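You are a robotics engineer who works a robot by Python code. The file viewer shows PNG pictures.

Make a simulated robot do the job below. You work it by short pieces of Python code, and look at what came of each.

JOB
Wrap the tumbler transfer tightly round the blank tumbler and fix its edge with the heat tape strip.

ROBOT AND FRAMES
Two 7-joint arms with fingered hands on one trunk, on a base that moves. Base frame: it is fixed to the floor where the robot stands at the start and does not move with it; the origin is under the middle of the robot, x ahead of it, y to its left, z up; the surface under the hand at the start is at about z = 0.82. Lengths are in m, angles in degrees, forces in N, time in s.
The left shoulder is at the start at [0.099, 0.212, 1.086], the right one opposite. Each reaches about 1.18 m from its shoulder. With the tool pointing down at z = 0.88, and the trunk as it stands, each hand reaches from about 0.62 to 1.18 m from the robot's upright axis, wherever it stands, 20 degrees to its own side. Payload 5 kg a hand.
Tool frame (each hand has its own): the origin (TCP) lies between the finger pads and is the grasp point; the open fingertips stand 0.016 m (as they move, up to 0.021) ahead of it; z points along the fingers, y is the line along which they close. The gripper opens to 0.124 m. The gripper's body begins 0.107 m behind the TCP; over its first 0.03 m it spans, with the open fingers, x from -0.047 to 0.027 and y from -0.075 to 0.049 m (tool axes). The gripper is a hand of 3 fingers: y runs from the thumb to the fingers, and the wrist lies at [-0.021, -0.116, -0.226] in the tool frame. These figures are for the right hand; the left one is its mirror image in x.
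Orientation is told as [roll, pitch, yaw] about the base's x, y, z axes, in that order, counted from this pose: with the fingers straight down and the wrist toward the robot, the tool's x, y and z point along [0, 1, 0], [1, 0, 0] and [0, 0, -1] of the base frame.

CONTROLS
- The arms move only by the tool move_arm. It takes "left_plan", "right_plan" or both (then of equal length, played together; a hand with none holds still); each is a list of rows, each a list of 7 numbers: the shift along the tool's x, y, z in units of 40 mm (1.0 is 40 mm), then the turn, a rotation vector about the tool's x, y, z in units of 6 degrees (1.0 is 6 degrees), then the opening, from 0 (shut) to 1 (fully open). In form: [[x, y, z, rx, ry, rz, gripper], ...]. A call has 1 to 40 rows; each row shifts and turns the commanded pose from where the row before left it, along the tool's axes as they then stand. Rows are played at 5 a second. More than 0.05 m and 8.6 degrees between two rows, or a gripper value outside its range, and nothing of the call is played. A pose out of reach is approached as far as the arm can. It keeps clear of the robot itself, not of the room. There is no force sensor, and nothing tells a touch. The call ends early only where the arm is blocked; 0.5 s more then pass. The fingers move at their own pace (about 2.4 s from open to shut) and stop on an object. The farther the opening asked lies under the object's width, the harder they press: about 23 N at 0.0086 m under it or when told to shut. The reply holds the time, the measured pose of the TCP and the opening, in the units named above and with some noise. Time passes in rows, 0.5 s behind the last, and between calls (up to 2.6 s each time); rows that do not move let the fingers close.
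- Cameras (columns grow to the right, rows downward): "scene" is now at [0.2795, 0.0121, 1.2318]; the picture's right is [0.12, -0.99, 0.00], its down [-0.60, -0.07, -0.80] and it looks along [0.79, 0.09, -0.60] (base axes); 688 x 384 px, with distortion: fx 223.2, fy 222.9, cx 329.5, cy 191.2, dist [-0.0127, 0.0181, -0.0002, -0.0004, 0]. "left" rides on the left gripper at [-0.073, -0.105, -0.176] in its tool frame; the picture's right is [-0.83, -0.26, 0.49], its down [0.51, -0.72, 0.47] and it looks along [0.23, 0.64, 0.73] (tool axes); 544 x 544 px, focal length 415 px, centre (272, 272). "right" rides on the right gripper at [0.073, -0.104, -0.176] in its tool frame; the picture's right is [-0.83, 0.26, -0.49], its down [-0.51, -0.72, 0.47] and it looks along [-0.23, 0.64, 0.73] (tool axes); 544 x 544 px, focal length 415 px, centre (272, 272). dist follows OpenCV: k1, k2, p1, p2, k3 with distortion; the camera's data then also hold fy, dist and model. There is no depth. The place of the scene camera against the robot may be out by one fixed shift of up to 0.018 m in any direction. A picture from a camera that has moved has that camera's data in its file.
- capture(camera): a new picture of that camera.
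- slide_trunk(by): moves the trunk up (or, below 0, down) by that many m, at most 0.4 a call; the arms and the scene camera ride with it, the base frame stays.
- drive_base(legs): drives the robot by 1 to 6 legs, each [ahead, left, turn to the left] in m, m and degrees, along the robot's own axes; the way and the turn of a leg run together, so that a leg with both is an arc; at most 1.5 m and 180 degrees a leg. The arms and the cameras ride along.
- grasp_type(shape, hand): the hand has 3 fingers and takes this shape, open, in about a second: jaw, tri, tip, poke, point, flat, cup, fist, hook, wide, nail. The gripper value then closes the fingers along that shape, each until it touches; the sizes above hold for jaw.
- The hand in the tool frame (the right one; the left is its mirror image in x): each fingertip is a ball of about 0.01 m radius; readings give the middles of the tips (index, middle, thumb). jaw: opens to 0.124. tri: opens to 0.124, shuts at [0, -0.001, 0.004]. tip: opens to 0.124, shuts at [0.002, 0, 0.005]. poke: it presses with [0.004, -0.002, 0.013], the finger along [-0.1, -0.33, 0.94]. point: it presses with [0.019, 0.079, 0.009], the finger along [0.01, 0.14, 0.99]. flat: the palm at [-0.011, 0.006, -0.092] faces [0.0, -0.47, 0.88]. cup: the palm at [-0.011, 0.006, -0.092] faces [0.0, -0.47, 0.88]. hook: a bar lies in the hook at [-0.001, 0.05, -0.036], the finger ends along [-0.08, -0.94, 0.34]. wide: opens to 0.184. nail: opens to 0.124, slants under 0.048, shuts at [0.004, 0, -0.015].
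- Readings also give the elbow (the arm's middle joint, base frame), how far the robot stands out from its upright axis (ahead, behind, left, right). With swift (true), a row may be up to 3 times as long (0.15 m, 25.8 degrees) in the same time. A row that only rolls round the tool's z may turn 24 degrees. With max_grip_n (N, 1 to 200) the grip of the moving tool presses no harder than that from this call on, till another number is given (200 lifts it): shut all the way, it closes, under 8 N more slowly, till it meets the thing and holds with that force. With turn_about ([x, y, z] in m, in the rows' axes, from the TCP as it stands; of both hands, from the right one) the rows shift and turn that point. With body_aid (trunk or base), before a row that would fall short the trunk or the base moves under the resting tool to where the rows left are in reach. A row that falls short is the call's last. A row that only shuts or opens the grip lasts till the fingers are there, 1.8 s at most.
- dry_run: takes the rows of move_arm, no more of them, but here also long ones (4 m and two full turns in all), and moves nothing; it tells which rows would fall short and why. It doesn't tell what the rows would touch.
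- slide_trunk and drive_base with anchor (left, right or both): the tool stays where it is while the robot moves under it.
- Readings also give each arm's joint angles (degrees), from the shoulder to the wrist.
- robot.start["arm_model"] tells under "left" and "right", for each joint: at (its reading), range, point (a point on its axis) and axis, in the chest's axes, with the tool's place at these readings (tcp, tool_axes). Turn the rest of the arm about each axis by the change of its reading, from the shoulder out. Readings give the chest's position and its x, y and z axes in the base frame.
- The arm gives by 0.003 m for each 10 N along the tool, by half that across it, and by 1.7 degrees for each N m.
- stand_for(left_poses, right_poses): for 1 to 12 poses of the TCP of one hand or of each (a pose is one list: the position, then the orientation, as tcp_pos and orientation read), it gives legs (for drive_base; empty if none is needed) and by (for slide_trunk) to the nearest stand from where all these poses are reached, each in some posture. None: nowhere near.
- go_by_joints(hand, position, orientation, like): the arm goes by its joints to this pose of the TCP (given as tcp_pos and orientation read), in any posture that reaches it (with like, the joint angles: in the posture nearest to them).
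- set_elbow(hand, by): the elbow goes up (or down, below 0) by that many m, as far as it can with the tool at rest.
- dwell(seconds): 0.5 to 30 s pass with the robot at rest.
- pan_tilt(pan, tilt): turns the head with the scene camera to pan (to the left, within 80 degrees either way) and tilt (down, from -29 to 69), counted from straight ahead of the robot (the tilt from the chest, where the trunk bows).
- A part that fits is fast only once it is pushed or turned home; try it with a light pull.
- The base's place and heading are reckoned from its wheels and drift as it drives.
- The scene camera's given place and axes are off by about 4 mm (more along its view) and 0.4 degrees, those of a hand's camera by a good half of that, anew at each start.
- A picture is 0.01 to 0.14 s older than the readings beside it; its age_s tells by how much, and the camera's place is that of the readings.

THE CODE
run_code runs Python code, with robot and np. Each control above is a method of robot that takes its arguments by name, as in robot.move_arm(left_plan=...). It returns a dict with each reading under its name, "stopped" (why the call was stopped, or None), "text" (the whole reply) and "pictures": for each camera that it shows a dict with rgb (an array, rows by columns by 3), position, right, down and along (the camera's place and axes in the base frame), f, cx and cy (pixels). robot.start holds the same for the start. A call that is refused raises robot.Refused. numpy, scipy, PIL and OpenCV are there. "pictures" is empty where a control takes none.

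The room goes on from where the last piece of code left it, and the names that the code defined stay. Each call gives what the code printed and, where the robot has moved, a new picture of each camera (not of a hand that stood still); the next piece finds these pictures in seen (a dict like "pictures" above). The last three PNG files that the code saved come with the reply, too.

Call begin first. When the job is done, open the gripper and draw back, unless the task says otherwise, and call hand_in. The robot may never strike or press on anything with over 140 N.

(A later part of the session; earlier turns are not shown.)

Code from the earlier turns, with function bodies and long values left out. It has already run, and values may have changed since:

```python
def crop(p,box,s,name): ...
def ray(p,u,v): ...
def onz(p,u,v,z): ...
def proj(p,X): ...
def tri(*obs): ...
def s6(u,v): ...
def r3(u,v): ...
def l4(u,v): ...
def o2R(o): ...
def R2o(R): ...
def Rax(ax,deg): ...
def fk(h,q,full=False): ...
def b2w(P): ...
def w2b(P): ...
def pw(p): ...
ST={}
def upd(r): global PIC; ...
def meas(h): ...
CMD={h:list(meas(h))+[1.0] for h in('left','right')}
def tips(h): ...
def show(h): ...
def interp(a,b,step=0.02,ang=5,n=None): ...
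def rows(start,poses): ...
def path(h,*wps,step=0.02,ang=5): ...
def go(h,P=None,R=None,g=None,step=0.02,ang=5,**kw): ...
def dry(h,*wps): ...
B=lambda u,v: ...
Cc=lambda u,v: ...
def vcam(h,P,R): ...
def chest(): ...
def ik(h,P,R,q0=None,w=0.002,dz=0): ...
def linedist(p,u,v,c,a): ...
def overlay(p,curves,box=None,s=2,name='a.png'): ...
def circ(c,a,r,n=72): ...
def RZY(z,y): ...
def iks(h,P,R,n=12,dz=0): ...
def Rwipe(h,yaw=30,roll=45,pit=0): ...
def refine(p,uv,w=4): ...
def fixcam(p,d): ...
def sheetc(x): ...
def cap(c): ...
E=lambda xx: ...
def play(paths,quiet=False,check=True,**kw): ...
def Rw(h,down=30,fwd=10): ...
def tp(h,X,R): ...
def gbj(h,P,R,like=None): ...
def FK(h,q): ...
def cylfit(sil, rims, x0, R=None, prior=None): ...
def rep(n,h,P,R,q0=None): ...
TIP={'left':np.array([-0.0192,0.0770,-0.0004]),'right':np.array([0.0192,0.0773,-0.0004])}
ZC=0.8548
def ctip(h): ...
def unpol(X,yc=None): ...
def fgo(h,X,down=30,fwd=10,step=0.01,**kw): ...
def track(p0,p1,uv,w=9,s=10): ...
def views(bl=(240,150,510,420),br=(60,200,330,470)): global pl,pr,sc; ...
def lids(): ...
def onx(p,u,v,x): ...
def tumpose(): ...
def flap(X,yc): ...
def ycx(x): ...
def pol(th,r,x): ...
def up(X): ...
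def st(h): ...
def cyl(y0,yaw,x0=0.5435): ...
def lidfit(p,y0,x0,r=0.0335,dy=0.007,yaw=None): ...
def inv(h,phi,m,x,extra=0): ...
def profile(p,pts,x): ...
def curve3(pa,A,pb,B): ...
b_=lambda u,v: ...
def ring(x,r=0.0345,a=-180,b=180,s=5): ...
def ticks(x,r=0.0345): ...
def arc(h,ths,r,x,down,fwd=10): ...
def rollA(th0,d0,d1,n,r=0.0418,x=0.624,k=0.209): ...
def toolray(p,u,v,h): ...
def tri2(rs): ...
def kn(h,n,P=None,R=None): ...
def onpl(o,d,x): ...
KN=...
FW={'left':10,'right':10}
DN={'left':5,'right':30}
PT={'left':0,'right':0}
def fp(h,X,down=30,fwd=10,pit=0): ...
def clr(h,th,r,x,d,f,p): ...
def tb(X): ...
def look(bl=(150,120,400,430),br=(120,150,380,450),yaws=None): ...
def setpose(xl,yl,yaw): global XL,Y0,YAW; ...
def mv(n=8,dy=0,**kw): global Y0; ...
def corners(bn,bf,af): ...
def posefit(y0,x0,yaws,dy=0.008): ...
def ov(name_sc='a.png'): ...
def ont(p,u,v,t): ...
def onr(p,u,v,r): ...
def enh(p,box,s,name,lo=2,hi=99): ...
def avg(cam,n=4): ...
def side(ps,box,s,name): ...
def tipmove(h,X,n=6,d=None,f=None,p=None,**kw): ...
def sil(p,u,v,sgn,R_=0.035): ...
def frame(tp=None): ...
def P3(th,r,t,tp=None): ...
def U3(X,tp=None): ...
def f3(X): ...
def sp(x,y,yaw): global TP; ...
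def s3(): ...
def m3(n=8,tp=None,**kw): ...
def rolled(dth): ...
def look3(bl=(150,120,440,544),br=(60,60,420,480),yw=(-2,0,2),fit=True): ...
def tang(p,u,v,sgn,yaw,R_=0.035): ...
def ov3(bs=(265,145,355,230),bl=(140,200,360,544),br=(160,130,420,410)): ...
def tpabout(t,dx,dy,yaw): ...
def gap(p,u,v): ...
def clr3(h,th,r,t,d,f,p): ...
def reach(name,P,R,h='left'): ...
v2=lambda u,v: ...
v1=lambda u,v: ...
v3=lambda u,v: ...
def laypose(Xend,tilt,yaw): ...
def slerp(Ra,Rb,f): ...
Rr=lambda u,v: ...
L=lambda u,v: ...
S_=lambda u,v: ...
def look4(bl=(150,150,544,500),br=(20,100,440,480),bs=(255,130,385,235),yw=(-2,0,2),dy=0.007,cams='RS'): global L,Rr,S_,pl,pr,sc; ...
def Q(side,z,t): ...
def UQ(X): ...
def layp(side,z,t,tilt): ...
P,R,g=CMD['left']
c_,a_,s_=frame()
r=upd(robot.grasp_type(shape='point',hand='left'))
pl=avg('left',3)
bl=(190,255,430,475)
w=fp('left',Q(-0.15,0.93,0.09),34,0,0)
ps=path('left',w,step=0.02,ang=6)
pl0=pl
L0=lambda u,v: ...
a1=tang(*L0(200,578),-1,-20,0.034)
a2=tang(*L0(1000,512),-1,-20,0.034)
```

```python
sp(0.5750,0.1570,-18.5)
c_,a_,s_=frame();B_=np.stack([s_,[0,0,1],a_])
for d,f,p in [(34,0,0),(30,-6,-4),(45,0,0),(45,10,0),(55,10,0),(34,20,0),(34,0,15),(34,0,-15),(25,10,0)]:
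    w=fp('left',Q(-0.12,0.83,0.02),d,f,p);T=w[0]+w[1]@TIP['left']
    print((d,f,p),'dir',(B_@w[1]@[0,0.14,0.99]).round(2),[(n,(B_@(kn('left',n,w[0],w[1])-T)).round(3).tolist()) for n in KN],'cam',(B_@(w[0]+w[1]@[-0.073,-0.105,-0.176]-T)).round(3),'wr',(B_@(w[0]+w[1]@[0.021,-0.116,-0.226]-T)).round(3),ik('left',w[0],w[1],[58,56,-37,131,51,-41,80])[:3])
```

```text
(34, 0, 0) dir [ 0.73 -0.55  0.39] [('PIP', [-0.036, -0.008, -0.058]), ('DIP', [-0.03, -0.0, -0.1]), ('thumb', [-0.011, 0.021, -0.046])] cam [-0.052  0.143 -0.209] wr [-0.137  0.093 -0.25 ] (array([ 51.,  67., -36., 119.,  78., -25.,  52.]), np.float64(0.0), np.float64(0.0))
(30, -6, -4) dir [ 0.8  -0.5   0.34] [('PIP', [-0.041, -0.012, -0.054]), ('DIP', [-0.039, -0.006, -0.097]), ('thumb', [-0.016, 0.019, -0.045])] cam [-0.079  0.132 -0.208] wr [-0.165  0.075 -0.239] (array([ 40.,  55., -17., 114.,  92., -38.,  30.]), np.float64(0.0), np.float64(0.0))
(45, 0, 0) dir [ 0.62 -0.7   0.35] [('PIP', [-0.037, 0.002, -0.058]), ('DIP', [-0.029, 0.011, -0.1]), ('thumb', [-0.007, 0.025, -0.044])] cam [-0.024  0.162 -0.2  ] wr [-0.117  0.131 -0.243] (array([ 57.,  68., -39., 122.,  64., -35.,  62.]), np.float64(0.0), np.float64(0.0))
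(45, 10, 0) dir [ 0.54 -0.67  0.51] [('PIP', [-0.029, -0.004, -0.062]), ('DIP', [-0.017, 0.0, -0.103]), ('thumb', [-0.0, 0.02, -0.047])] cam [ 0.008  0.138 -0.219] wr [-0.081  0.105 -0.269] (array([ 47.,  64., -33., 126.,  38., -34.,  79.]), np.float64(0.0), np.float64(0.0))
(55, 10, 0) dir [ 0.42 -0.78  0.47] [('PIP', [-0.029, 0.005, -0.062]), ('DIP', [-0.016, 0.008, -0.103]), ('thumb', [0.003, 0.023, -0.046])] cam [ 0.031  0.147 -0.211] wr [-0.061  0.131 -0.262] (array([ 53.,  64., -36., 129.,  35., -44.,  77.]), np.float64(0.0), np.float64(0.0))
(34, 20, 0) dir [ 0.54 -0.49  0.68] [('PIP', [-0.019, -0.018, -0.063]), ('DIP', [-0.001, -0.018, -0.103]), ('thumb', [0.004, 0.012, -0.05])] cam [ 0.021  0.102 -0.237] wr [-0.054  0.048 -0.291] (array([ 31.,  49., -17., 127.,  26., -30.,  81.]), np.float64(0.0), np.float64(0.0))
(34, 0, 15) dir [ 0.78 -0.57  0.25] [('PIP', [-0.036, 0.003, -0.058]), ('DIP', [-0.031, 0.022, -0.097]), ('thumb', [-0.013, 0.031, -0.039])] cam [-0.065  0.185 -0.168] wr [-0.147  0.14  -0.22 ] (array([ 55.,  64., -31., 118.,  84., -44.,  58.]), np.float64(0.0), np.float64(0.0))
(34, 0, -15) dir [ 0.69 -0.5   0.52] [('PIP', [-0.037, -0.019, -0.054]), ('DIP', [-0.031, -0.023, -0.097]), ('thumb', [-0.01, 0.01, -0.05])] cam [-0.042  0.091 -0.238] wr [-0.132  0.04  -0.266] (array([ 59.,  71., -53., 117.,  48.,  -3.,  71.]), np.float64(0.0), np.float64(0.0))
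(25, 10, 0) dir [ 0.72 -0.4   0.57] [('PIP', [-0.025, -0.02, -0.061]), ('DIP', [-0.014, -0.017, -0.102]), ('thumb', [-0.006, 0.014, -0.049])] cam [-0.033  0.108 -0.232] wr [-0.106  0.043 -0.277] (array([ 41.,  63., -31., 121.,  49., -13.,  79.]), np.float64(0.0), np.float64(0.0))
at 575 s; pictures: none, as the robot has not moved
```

```python
tipmove('left',Q(-0.13,0.93,0.11),n=5,d=45,f=0,p=8)
print(ST['left_joint angles'],ST['left_elbow'])
r=upd(robot.set_elbow(hand='left',by=-0.10));print(r['stopped'],ST['left_joint angles'],ST['left_elbow'],UQ(tips('left')[0]),UQ(ctip('left')))
c_,a_,s_=frame();B_=np.stack([s_,[0,0,1],a_])
for d,f,p in [(40,-10,0),(40,-15,0),(45,-10,0),(38,-8,0)]:
    w=fp('left',Q(-0.045,0.858,0.15),d,f,p);T=w[0]+w[1]@TIP['left']
    print((d,f,p),[(n,UQ(kn('left',n,w[0],w[1]))) for n in KN],ik('left',w[0],w[1])[:3])
```

```text
[95.7, 64.1, -62.7, 112.1, 81.2, -46.5, 63.4] [0.4504, 0.9397, 1.0453]
None [76.6, 56.1, -37.1, 112.1, 75.2, -59.1, 60.0] [0.4446, 0.9084, 0.9543] (side -0.1323 z 0.9304 t 0.1130) (side -0.1300 z 0.9300 t 0.1100)
(40, -10, 0) [('PIP', '(side -0.0890 z 0.8598 t 0.0973)'), ('DIP', '(side -0.0884 z 0.8729 t 0.0560)'), ('thumb', '(side -0.0605 z 0.8857 t 0.1094)')] (array([ 73.,  47., -41., 106.,  76., -52.,  50.]), np.float64(0.0), np.float64(0.0))
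(40, -15, 0) [('PIP', '(side -0.0925 z 0.8617 t 0.1006)'), ('DIP', '(side -0.0948 z 0.8770 t 0.0600)'), ('thumb', '(side -0.0636 z 0.8875 t 0.1121)')] (array([ 75.,  45., -40., 102.,  83., -57.,  45.]), np.float64(0.0), np.float64(0.0))
(45, -10, 0) [('PIP', '(side -0.0887 z 0.8649 t 0.0975)'), ('DIP', '(side -0.0869 z 0.8790 t 0.0565)'), ('thumb', '(side -0.0581 z 0.8880 t 0.1102)')] (array([ 76.,  47., -43., 107.,  72., -56.,  53.]), np.float64(0.0), np.float64(0.0))
(38, -8, 0) [('PIP', '(side -0.0876 z 0.8570 t 0.0962)'), ('DIP', '(side -0.0861 z 0.8688 t 0.0544)'), ('thumb', '(side -0.0601 z 0.8840 t 0.1082)')] (array([ 71.,  47., -40., 107.,  75., -49.,  52.]), np.float64(0.0), np.float64(0.0))
at 578 s; pictures: scene, left
```

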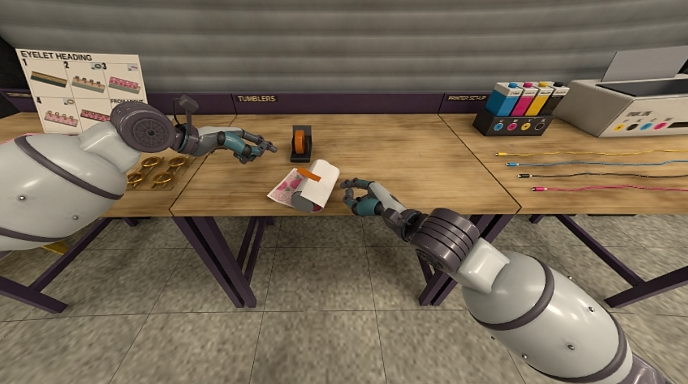

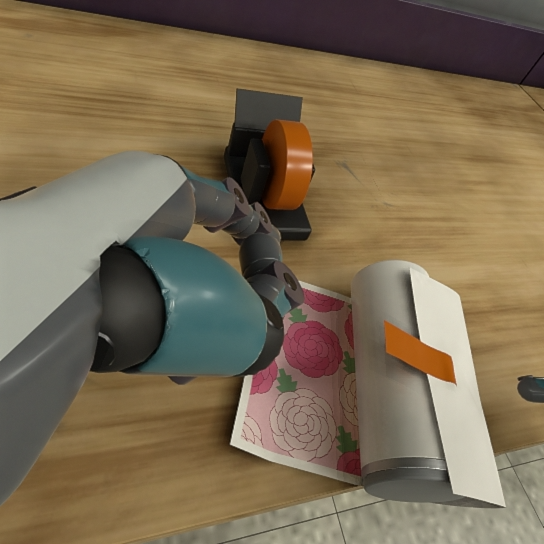

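```python
tipmove('left',Q(-0.075,0.875,0.150),n=8,d=38,f=-10,p=0)
tipmove('left',Q(-0.050,0.856,0.153),n=5)
print(UQ(tips('left')[0]))
look4(bl=(200,150,544,520),br=(0,100,400,450),cams='LR',dy=0.008)
```

```text
(side -0.0520 z 0.8555 t 0.1535)
left cmd (-88.6, 0.0500, 0.1530) meas (-89.3, 0.0520, 0.1535) [71.8, 46.3, -39.5, 104.4, 77.8, -50.8, 48.0]
right cmd (75.6, 0.0932, 0.0773) meas (75.2, 0.0933, 0.0784) [51.5, 43.5, -33.8, 133.5, 23.1, -54.6, 83.7]
L was [  0.575   0.157 -18.5  ] now (0.105, 0.5755, 0.1586, -18.5)
R was [  0.575   0.157 -18.5  ] now (0.148, 0.575, 0.1578, -18.5)
at 581 s; pictures: scene, left, a.png, b.png, c.png
```

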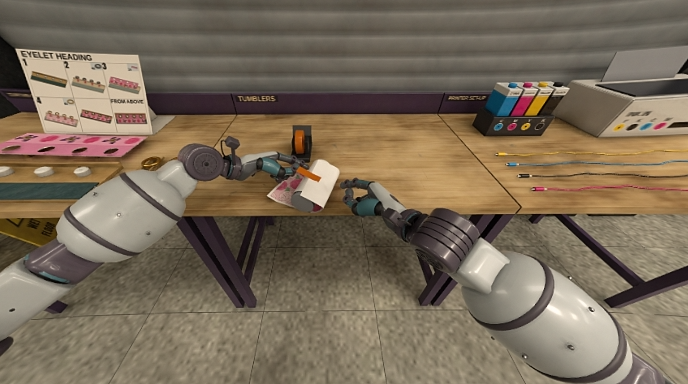

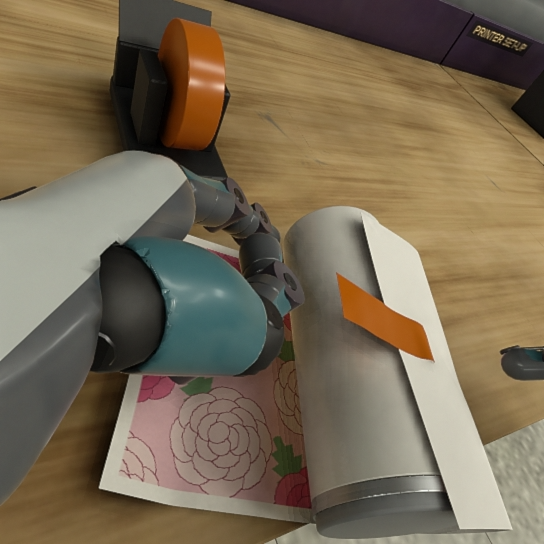

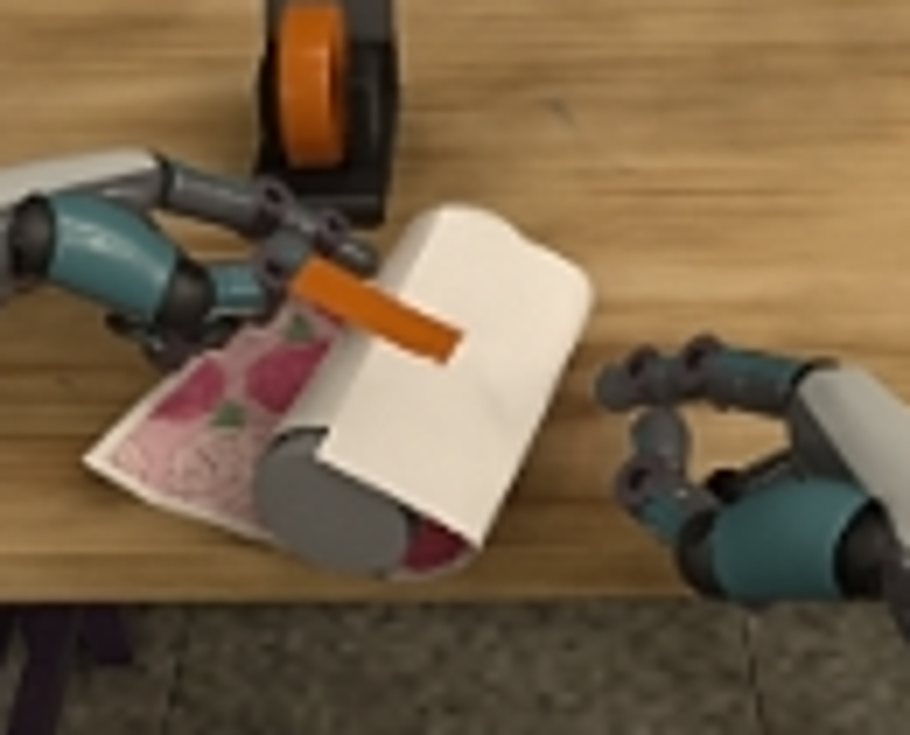

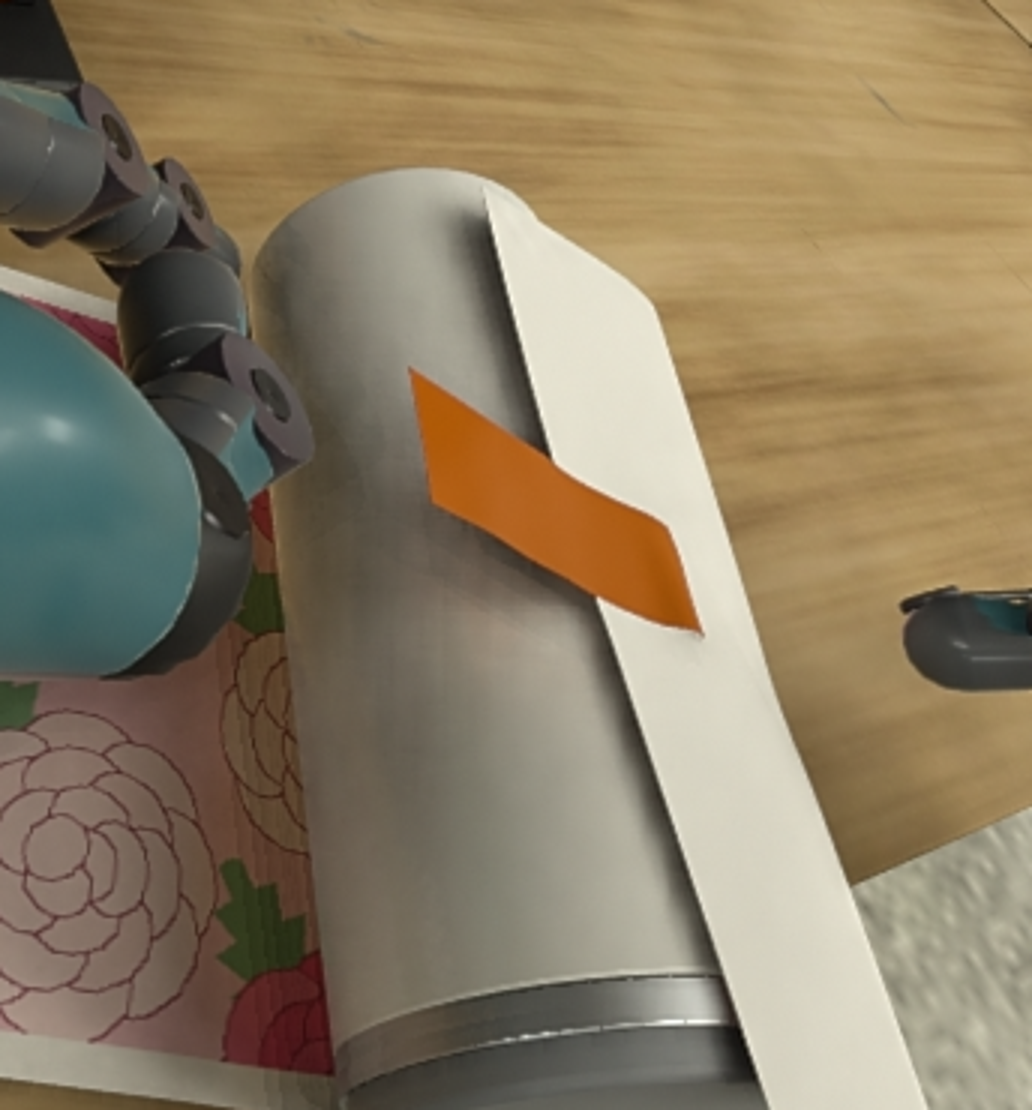

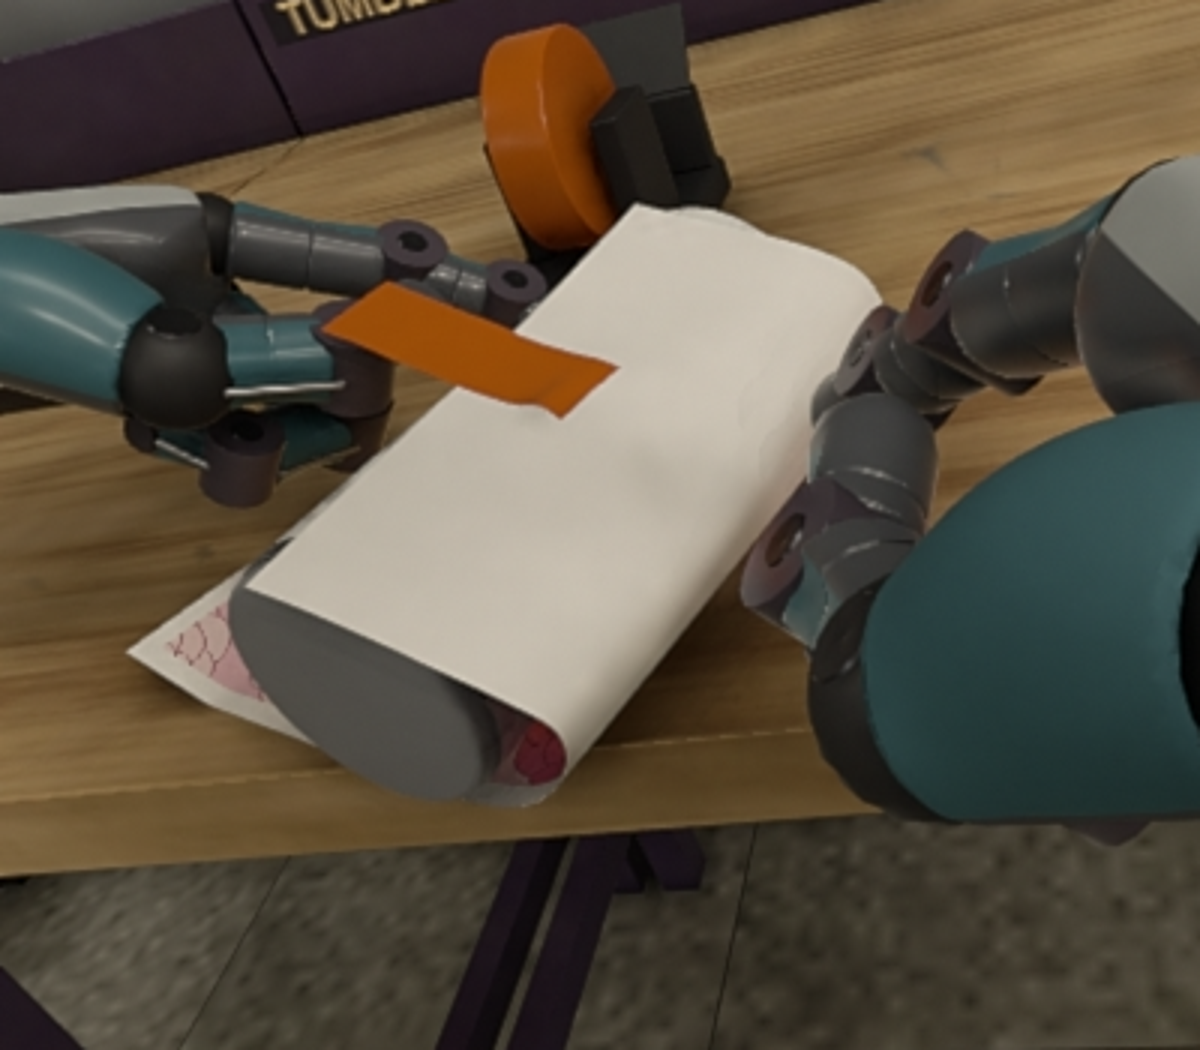

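```python
X,e=tri(L(268,392),S_(272,268));P,R=meas('left');print(UQ(X),e,(R.T@(X-P)).round(4))
def sheetdir():
    pass
print([onz(*L(u,v),0.822).round(4) for u,v in [(0,1078),(290,1110)]])
tipmove('left',Q(-0.0335,0.856,0.153),n=8)
print(UQ(tips('left')[0]))
look4(bl=(80,150,544,544),br=(0,100,400,450),cams='LR',dy=0.012,yw=(-6,-4,-2,0))
```

```text
(side -0.0614 z 0.8960 t 0.0896) [0.0006, 0.0006] [-0.033   0.0127 -0.0375]
[array([0.6111, 0.2291, 0.822 ]), array([0.5925, 0.1855, 0.822 ])]
(side -0.0364 z 0.8570 t 0.1530)
left cmd (-87.9, 0.0335, 0.1530) meas (-86.6, 0.0365, 0.1530) [71.8, 45.5, -40.0, 105.6, 75.6, -50.8, 50.3]
right cmd (75.6, 0.0932, 0.0773) meas (75.2, 0.0934, 0.0784) [51.5, 43.5, -33.8, 133.5, 23.1, -54.6, 83.7]
L was [  0.575   0.157 -18.5  ] now (0.128, 0.575, 0.1518, -20.5)
R was [  0.575   0.157 -18.5  ] now (0.138, 0.5725, 0.1506, -22.5)
at 584 s; pictures: scene, left, a.png, b.png, c.png
```

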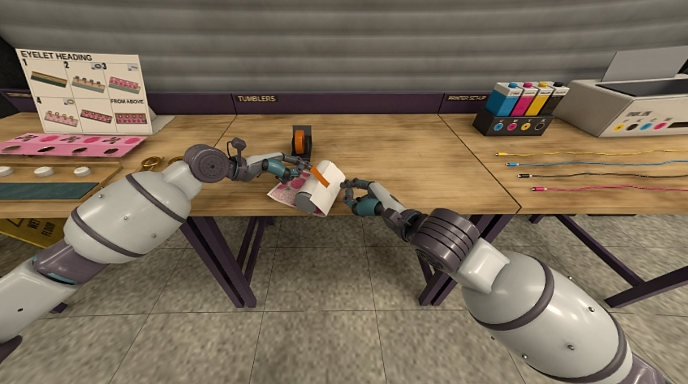

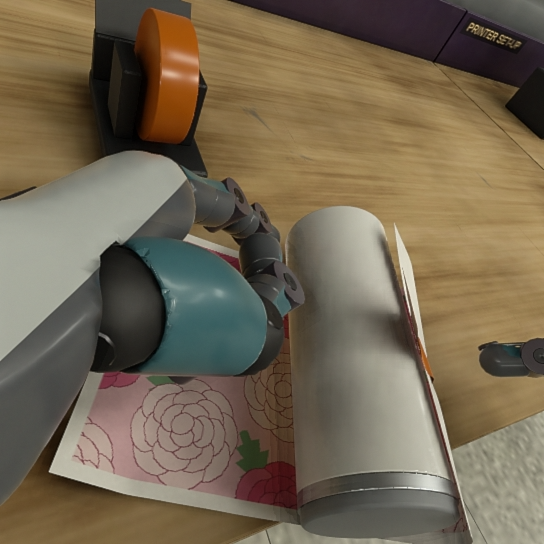

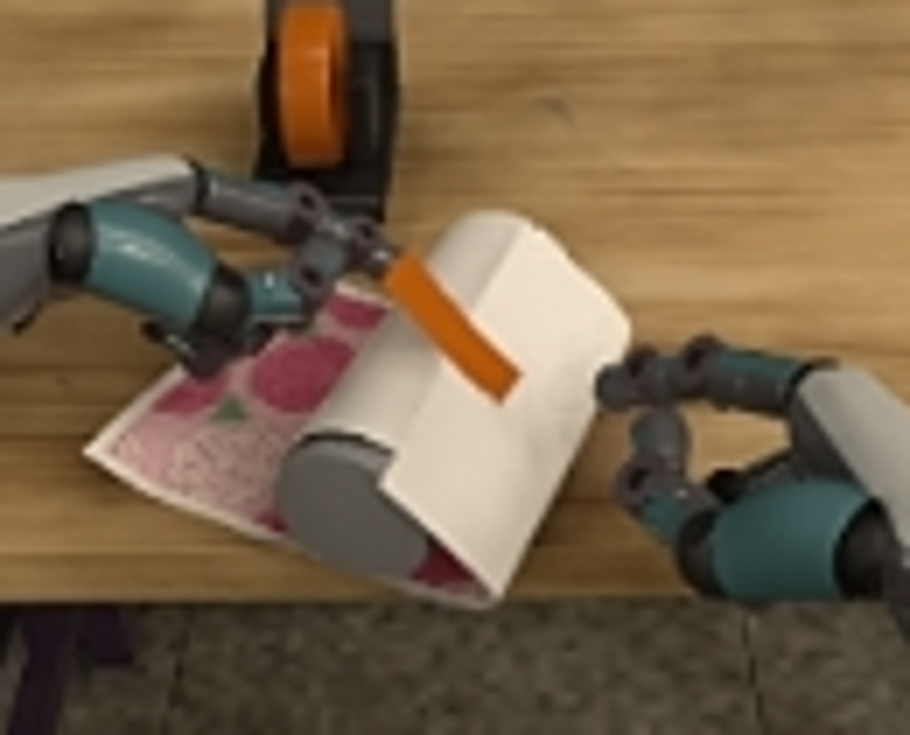

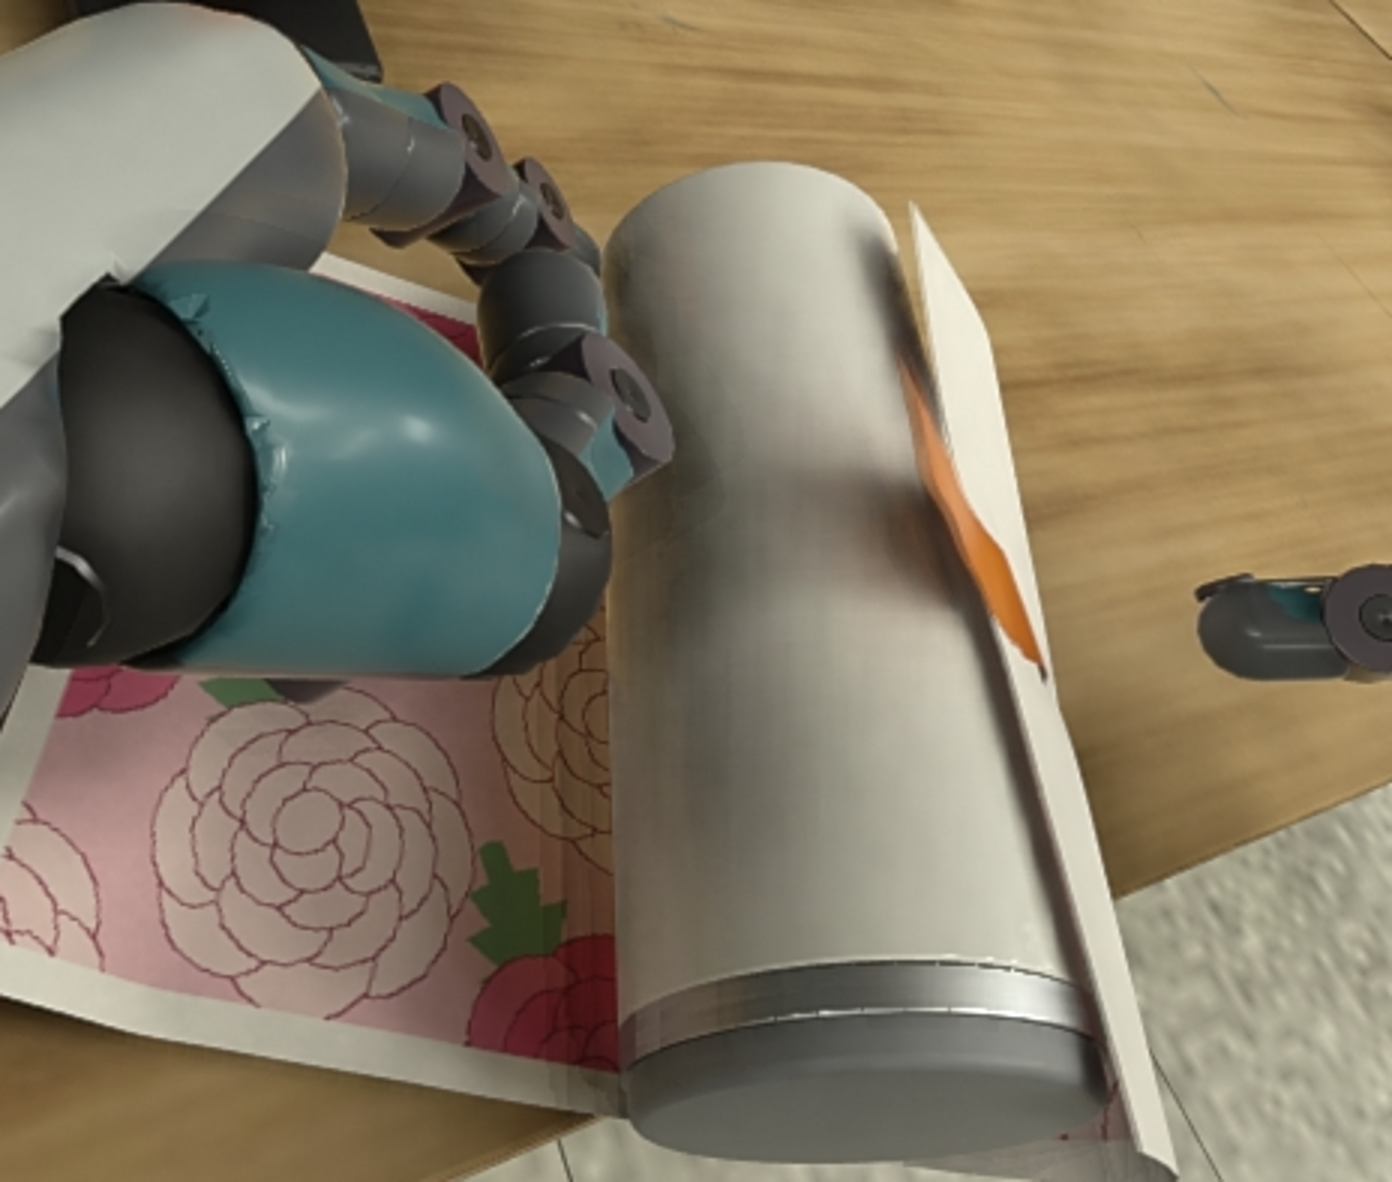

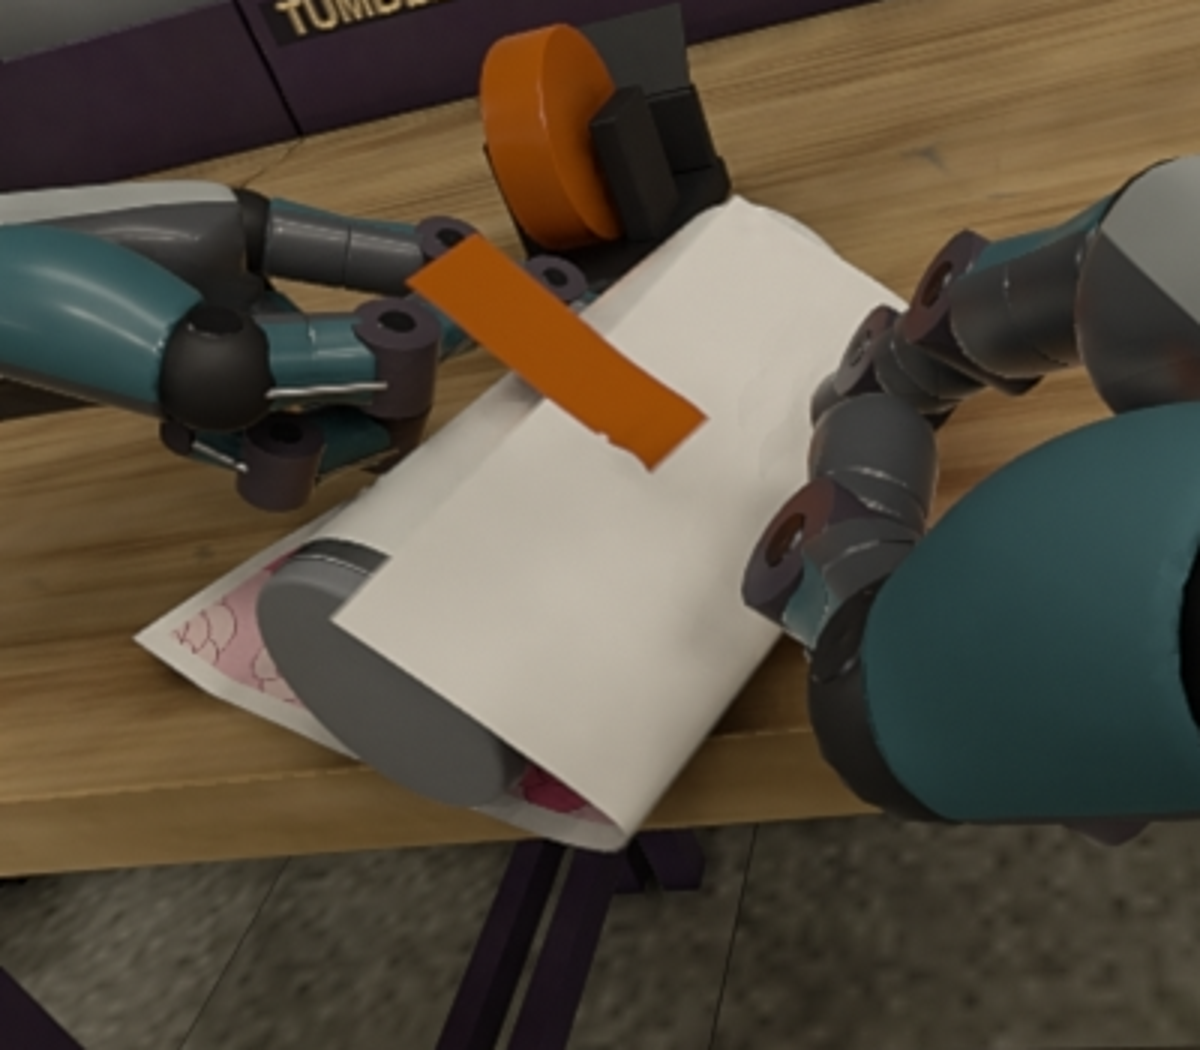

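```python
KN['TJ']=np.array([0.033,0.0127,-0.0375])
def hd(a,b): return round(float(np.degrees(np.arctan2(b[1]-a[1],b[0]-a[0]))),1)
a1=tang(*L(617,1000),-1,-20,0.034);a2=tang(*L(605,270),-1,-20,0.034);print('left sil',a1,a2,hd(a1,a2))
a1=tang(*L(1095,1000),1,-20,0.034);a2=tang(*L(897,250),1,-20,0.034);print('right sil',a1,a2,hd(a1,a2))
n1,n2=[onz(*L(u,v),0.822) for u,v in [(135,1032),(600,1112)]];print('near edge',n1.round(4),n2.round(4),hd(n1,n2)+90)
sp(0.574,0.1515,-20)
for nm,obs in [('B near',[Rr(330,620),S_(380,484)]),('B far',[Rr(737,195),L(912,201)]),('crease near',[Rr(625,843),S_(497,600)]),('A near',[Rr(134,638),S_(84,452)]),('tab near',[Rr(406,283),S_(381,283)]),('tab far',[Rr(476,234),S_(408,253)])]:
    X,e=tri(*obs);print(nm,UQ(X),f3(X),e,X.round(3))
print(UQ(n1),UQ(n2),UQ(onz(*L(325,253),0.822)),UQ(onz(*L(470,302),0.822)))
```

```text
left sil [0.5917 0.1477] [0.7391 0.0878] -22.1
right sil [0.5863 0.148 ] [0.7292 0.0929] -21.1
near edge [0.6218 0.2415 0.822 ] [0.5902 0.1764 0.822 ] -25.900000000000006
B near (side 0.0204 z 0.8880 t -0.0101) (31.5, 0.0389, -0.0101) [0.0, 0.0] [0.558 0.136 0.888]
B far (side 0.0153 z 0.8963 t 0.1563) (20.3, 0.0443, 0.1563) [0.0017, 0.0017] [0.716 0.084 0.896]
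crease near (side 0.0633 z 0.8346 t -0.0053) (107.7, 0.0664, -0.0053) [0.0009, 0.0009] [0.547 0.094 0.835]
A near (side -0.1295 z 0.8338 t 0.0158) (-99.2, 0.1312, 0.0158) [0.0004, 0.0004] [0.633 0.268 0.834]
tab near (side -0.0085 z 0.9196 t 0.0620) (-7.5, 0.0654, 0.0620) [0.0008, 0.0008] [0.635 0.138 0.92 ]
tab far (side -0.0061 z 0.9200 t 0.0838) (-5.3, 0.0655, 0.0838) [0.0004, 0.0004] [0.655 0.129 0.92 ]
(side -0.1009 z 0.8220 t 0.0141) (side -0.0290 z 0.8220 t 0.0067) (side -0.0902 z 0.8220 t 0.1783) (side -0.0548 z 0.8220 t 0.1740)
at 584 s; pictures: none, as the robot has not moved
```

```python
sp(0.574,0.1535,-21.7)
def hookpose(X,yaw,lean=0):
    R=Rax([0,0,1],yaw)@o2R([0,0,0]);R=R@Rax([1,0,0],lean)
    return [np.array(X)-R@TIP['right'],R,1.0]
for yaw,lean in [(68,0),(68,8),(50,0),(50,8),(35,8)]:
    w=hookpose(P3(-62,0.045,0.150),yaw,lean)
    print(yaw,lean,'dir',(w[1]@[0,0.14,0.99]).round(2),[(n,f3(kn('right',n,w[0],w[1]))) for n in KN],ik('right',w[0],w[1])[:3])
print(R2o(CMD['right'][1]).round(1))
```

```text
68 0 dir [ 0.05  0.13 -0.99] [('PIP', '(3.9, 0.0603, 0.1860)'), ('DIP', '(33.0, 0.0847, 0.1838)'), ('thumb', '(0.4, 0.0536, 0.1463)'), ('TJ', '(23.1, 0.0633, 0.1359)')] (array([ 89.,  24., -41.,  88.,  70., -84., -25.]), np.float64(0.0), np.float64(0.0))
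68 8 dir [ 0.  0. -1.] [('PIP', '(-1.5, 0.0658, 0.1860)'), ('DIP', '(24.9, 0.0909, 0.1838)'), ('thumb', '(-4.4, 0.0591, 0.1463)'), ('TJ', '(15.9, 0.0695, 0.1359)')] (array([ 94.,  22., -44.,  85.,  68., -91., -23.]), np.float64(0.0), np.float64(0.0))
50 0 dir [ 0.09  0.11 -0.99] [('PIP', '(12.3, 0.0615, 0.1707)'), ('DIP', '(36.4, 0.0882, 0.1556)'), ('thumb', '(-2.9, 0.0537, 0.1341)'), ('TJ', '(16.5, 0.0607, 0.1166)')] (array([ 89.,  29., -47.,  98.,  61., -79.,   0.]), np.float64(0.0), np.float64(0.0))
50 8 dir [ 0.  0. -1.] [('PIP', '(6.6, 0.0662, 0.1725)'), ('DIP', '(28.6, 0.0939, 0.1580)'), ('thumb', '(-7.2, 0.0594, 0.1356)'), ('TJ', '(10.0, 0.0679, 0.1184)')] (array([ 93.,  25., -48.,  94.,  61., -88.,   1.]), np.float64(0.0), np.float64(0.0))
35 8 dir [ 0.  0. -1.] [('PIP', '(10.1, 0.0669, 0.1595)'), ('DIP', '(28.2, 0.0935, 0.1358)'), ('thumb', '(-11.7, 0.0602, 0.1278)'), ('TJ', '(1.6, 0.0669, 0.1062)')] (array([ 93.,  26., -50., 100.,  54., -90.,  20.]), np.float64(0.0), np.float64(0.0))
[ 48.9  -9.3 -10.5]
at 584 s; pictures: none, as the robot has not moved
```

```python
tipmove('left',Q(-0.085,0.862,0.158),n=5,d=48,f=-4,p=8)
tipmove('left',Q(-0.094,0.8265,0.158),n=6)
print(UQ(tips('left')[0]),[(n,UQ(kn('left',n))) for n in KN],ST['left_joint angles'])
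w0=fp('right',Q(0.11,0.94,0.10),42,14,0)
w1=hookpose(Q(0.07,0.99,0.15),60,8);w2=hookpose(Q(-0.046,0.95,0.150),60,8)
ps=path('right',w0,w1,w2,step=0.02,ang=6)
for p in ps[::3]+[ps[-1]]: print(UQ(p[0]+p[1]@TIP['right']),[(n,round(float(kn('right',n,p[0],p[1])[2]),3)) for n in KN])
play({'right':ps},quiet=True)
look4(bl=(80,100,544,544),br=(100,100,544,500),cams='LS',dy=0.012,yw=(-2,0,2))
```

```text
(side -0.0970 z 0.8295 t 0.1609) [('PIP', '(side -0.1345 z 0.8408 t 0.1034)'), ('DIP', '(side -0.1270 z 0.8574 t 0.0641)'), ('thumb', '(side -0.1049 z 0.8615 t 0.1214)'), ('TJ', '(side -0.0933 z 0.8759 t 0.1019)')] [77.0, 46.2, -43.5, 102.6, 69.8, -58.7, 54.7]
(side 0.0891 z 0.8935 t 0.0864) [('PIP', 0.885), ('DIP', 0.887), ('thumb', 0.911), ('TJ', 0.917)]
(side 0.1100 z 0.9400 t 0.1000) [('PIP', 0.931), ('DIP', 0.933), ('thumb', 0.957), ('TJ', 0.964)]
(side 0.0931 z 0.9572 t 0.1149) [('PIP', 0.957), ('DIP', 0.959), ('thumb', 0.977), ('TJ', 0.982)]
(side 0.0794 z 0.9703 t 0.1260) [('PIP', 0.981), ('DIP', 0.984), ('thumb', 0.993), ('TJ', 0.998)]
(side 0.0705 z 0.9796 t 0.1346) [('PIP', 1.002), ('DIP', 1.008), ('thumb', 1.007), ('TJ', 1.012)]
(side 0.0671 z 0.9858 t 0.1420) [('PIP', 1.02), ('DIP', 1.031), ('thumb', 1.018), ('TJ', 1.024)]
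(side 0.0700 z 0.9900 t 0.1500) [('PIP', 1.035), ('DIP', 1.051), ('thumb', 1.028), ('TJ', 1.036)]
(side 0.0203 z 0.9729 t 0.1500) [('PIP', 1.018), ('DIP', 1.034), ('thumb', 1.011), ('TJ', 1.019)]
(side -0.0294 z 0.9557 t 0.1500) [('PIP', 1.0), ('DIP', 1.017), ('thumb', 0.993), ('TJ', 1.001)]
(side -0.0460 z 0.9500 t 0.1500) [('PIP', 0.995), ('DIP', 1.011), ('thumb', 0.988), ('TJ', 0.996)]
left cmd (-106.8, 0.0982, 0.1580) meas (-104.7, 0.1005, 0.1606) [76.9, 46.2, -43.5, 102.7, 69.8, -58.5, 54.4]
right cmd (-25.8, 0.1057, 0.1500) meas (-24.6, 0.1049, 0.1507) [106.1, 27.6, -56.5, 88.3, 76.6, -85.4, -7.0]
L was [  0.574    0.1535 -21.7   ] now (0.046, 0.5775, 0.1467, -21.7)
S was [  0.574    0.1535 -21.7   ] now (0.049, 0.579, 0.1631, -19.7)
at 595 s; pictures: scene, right, left, a.png, b.png, c.png
```

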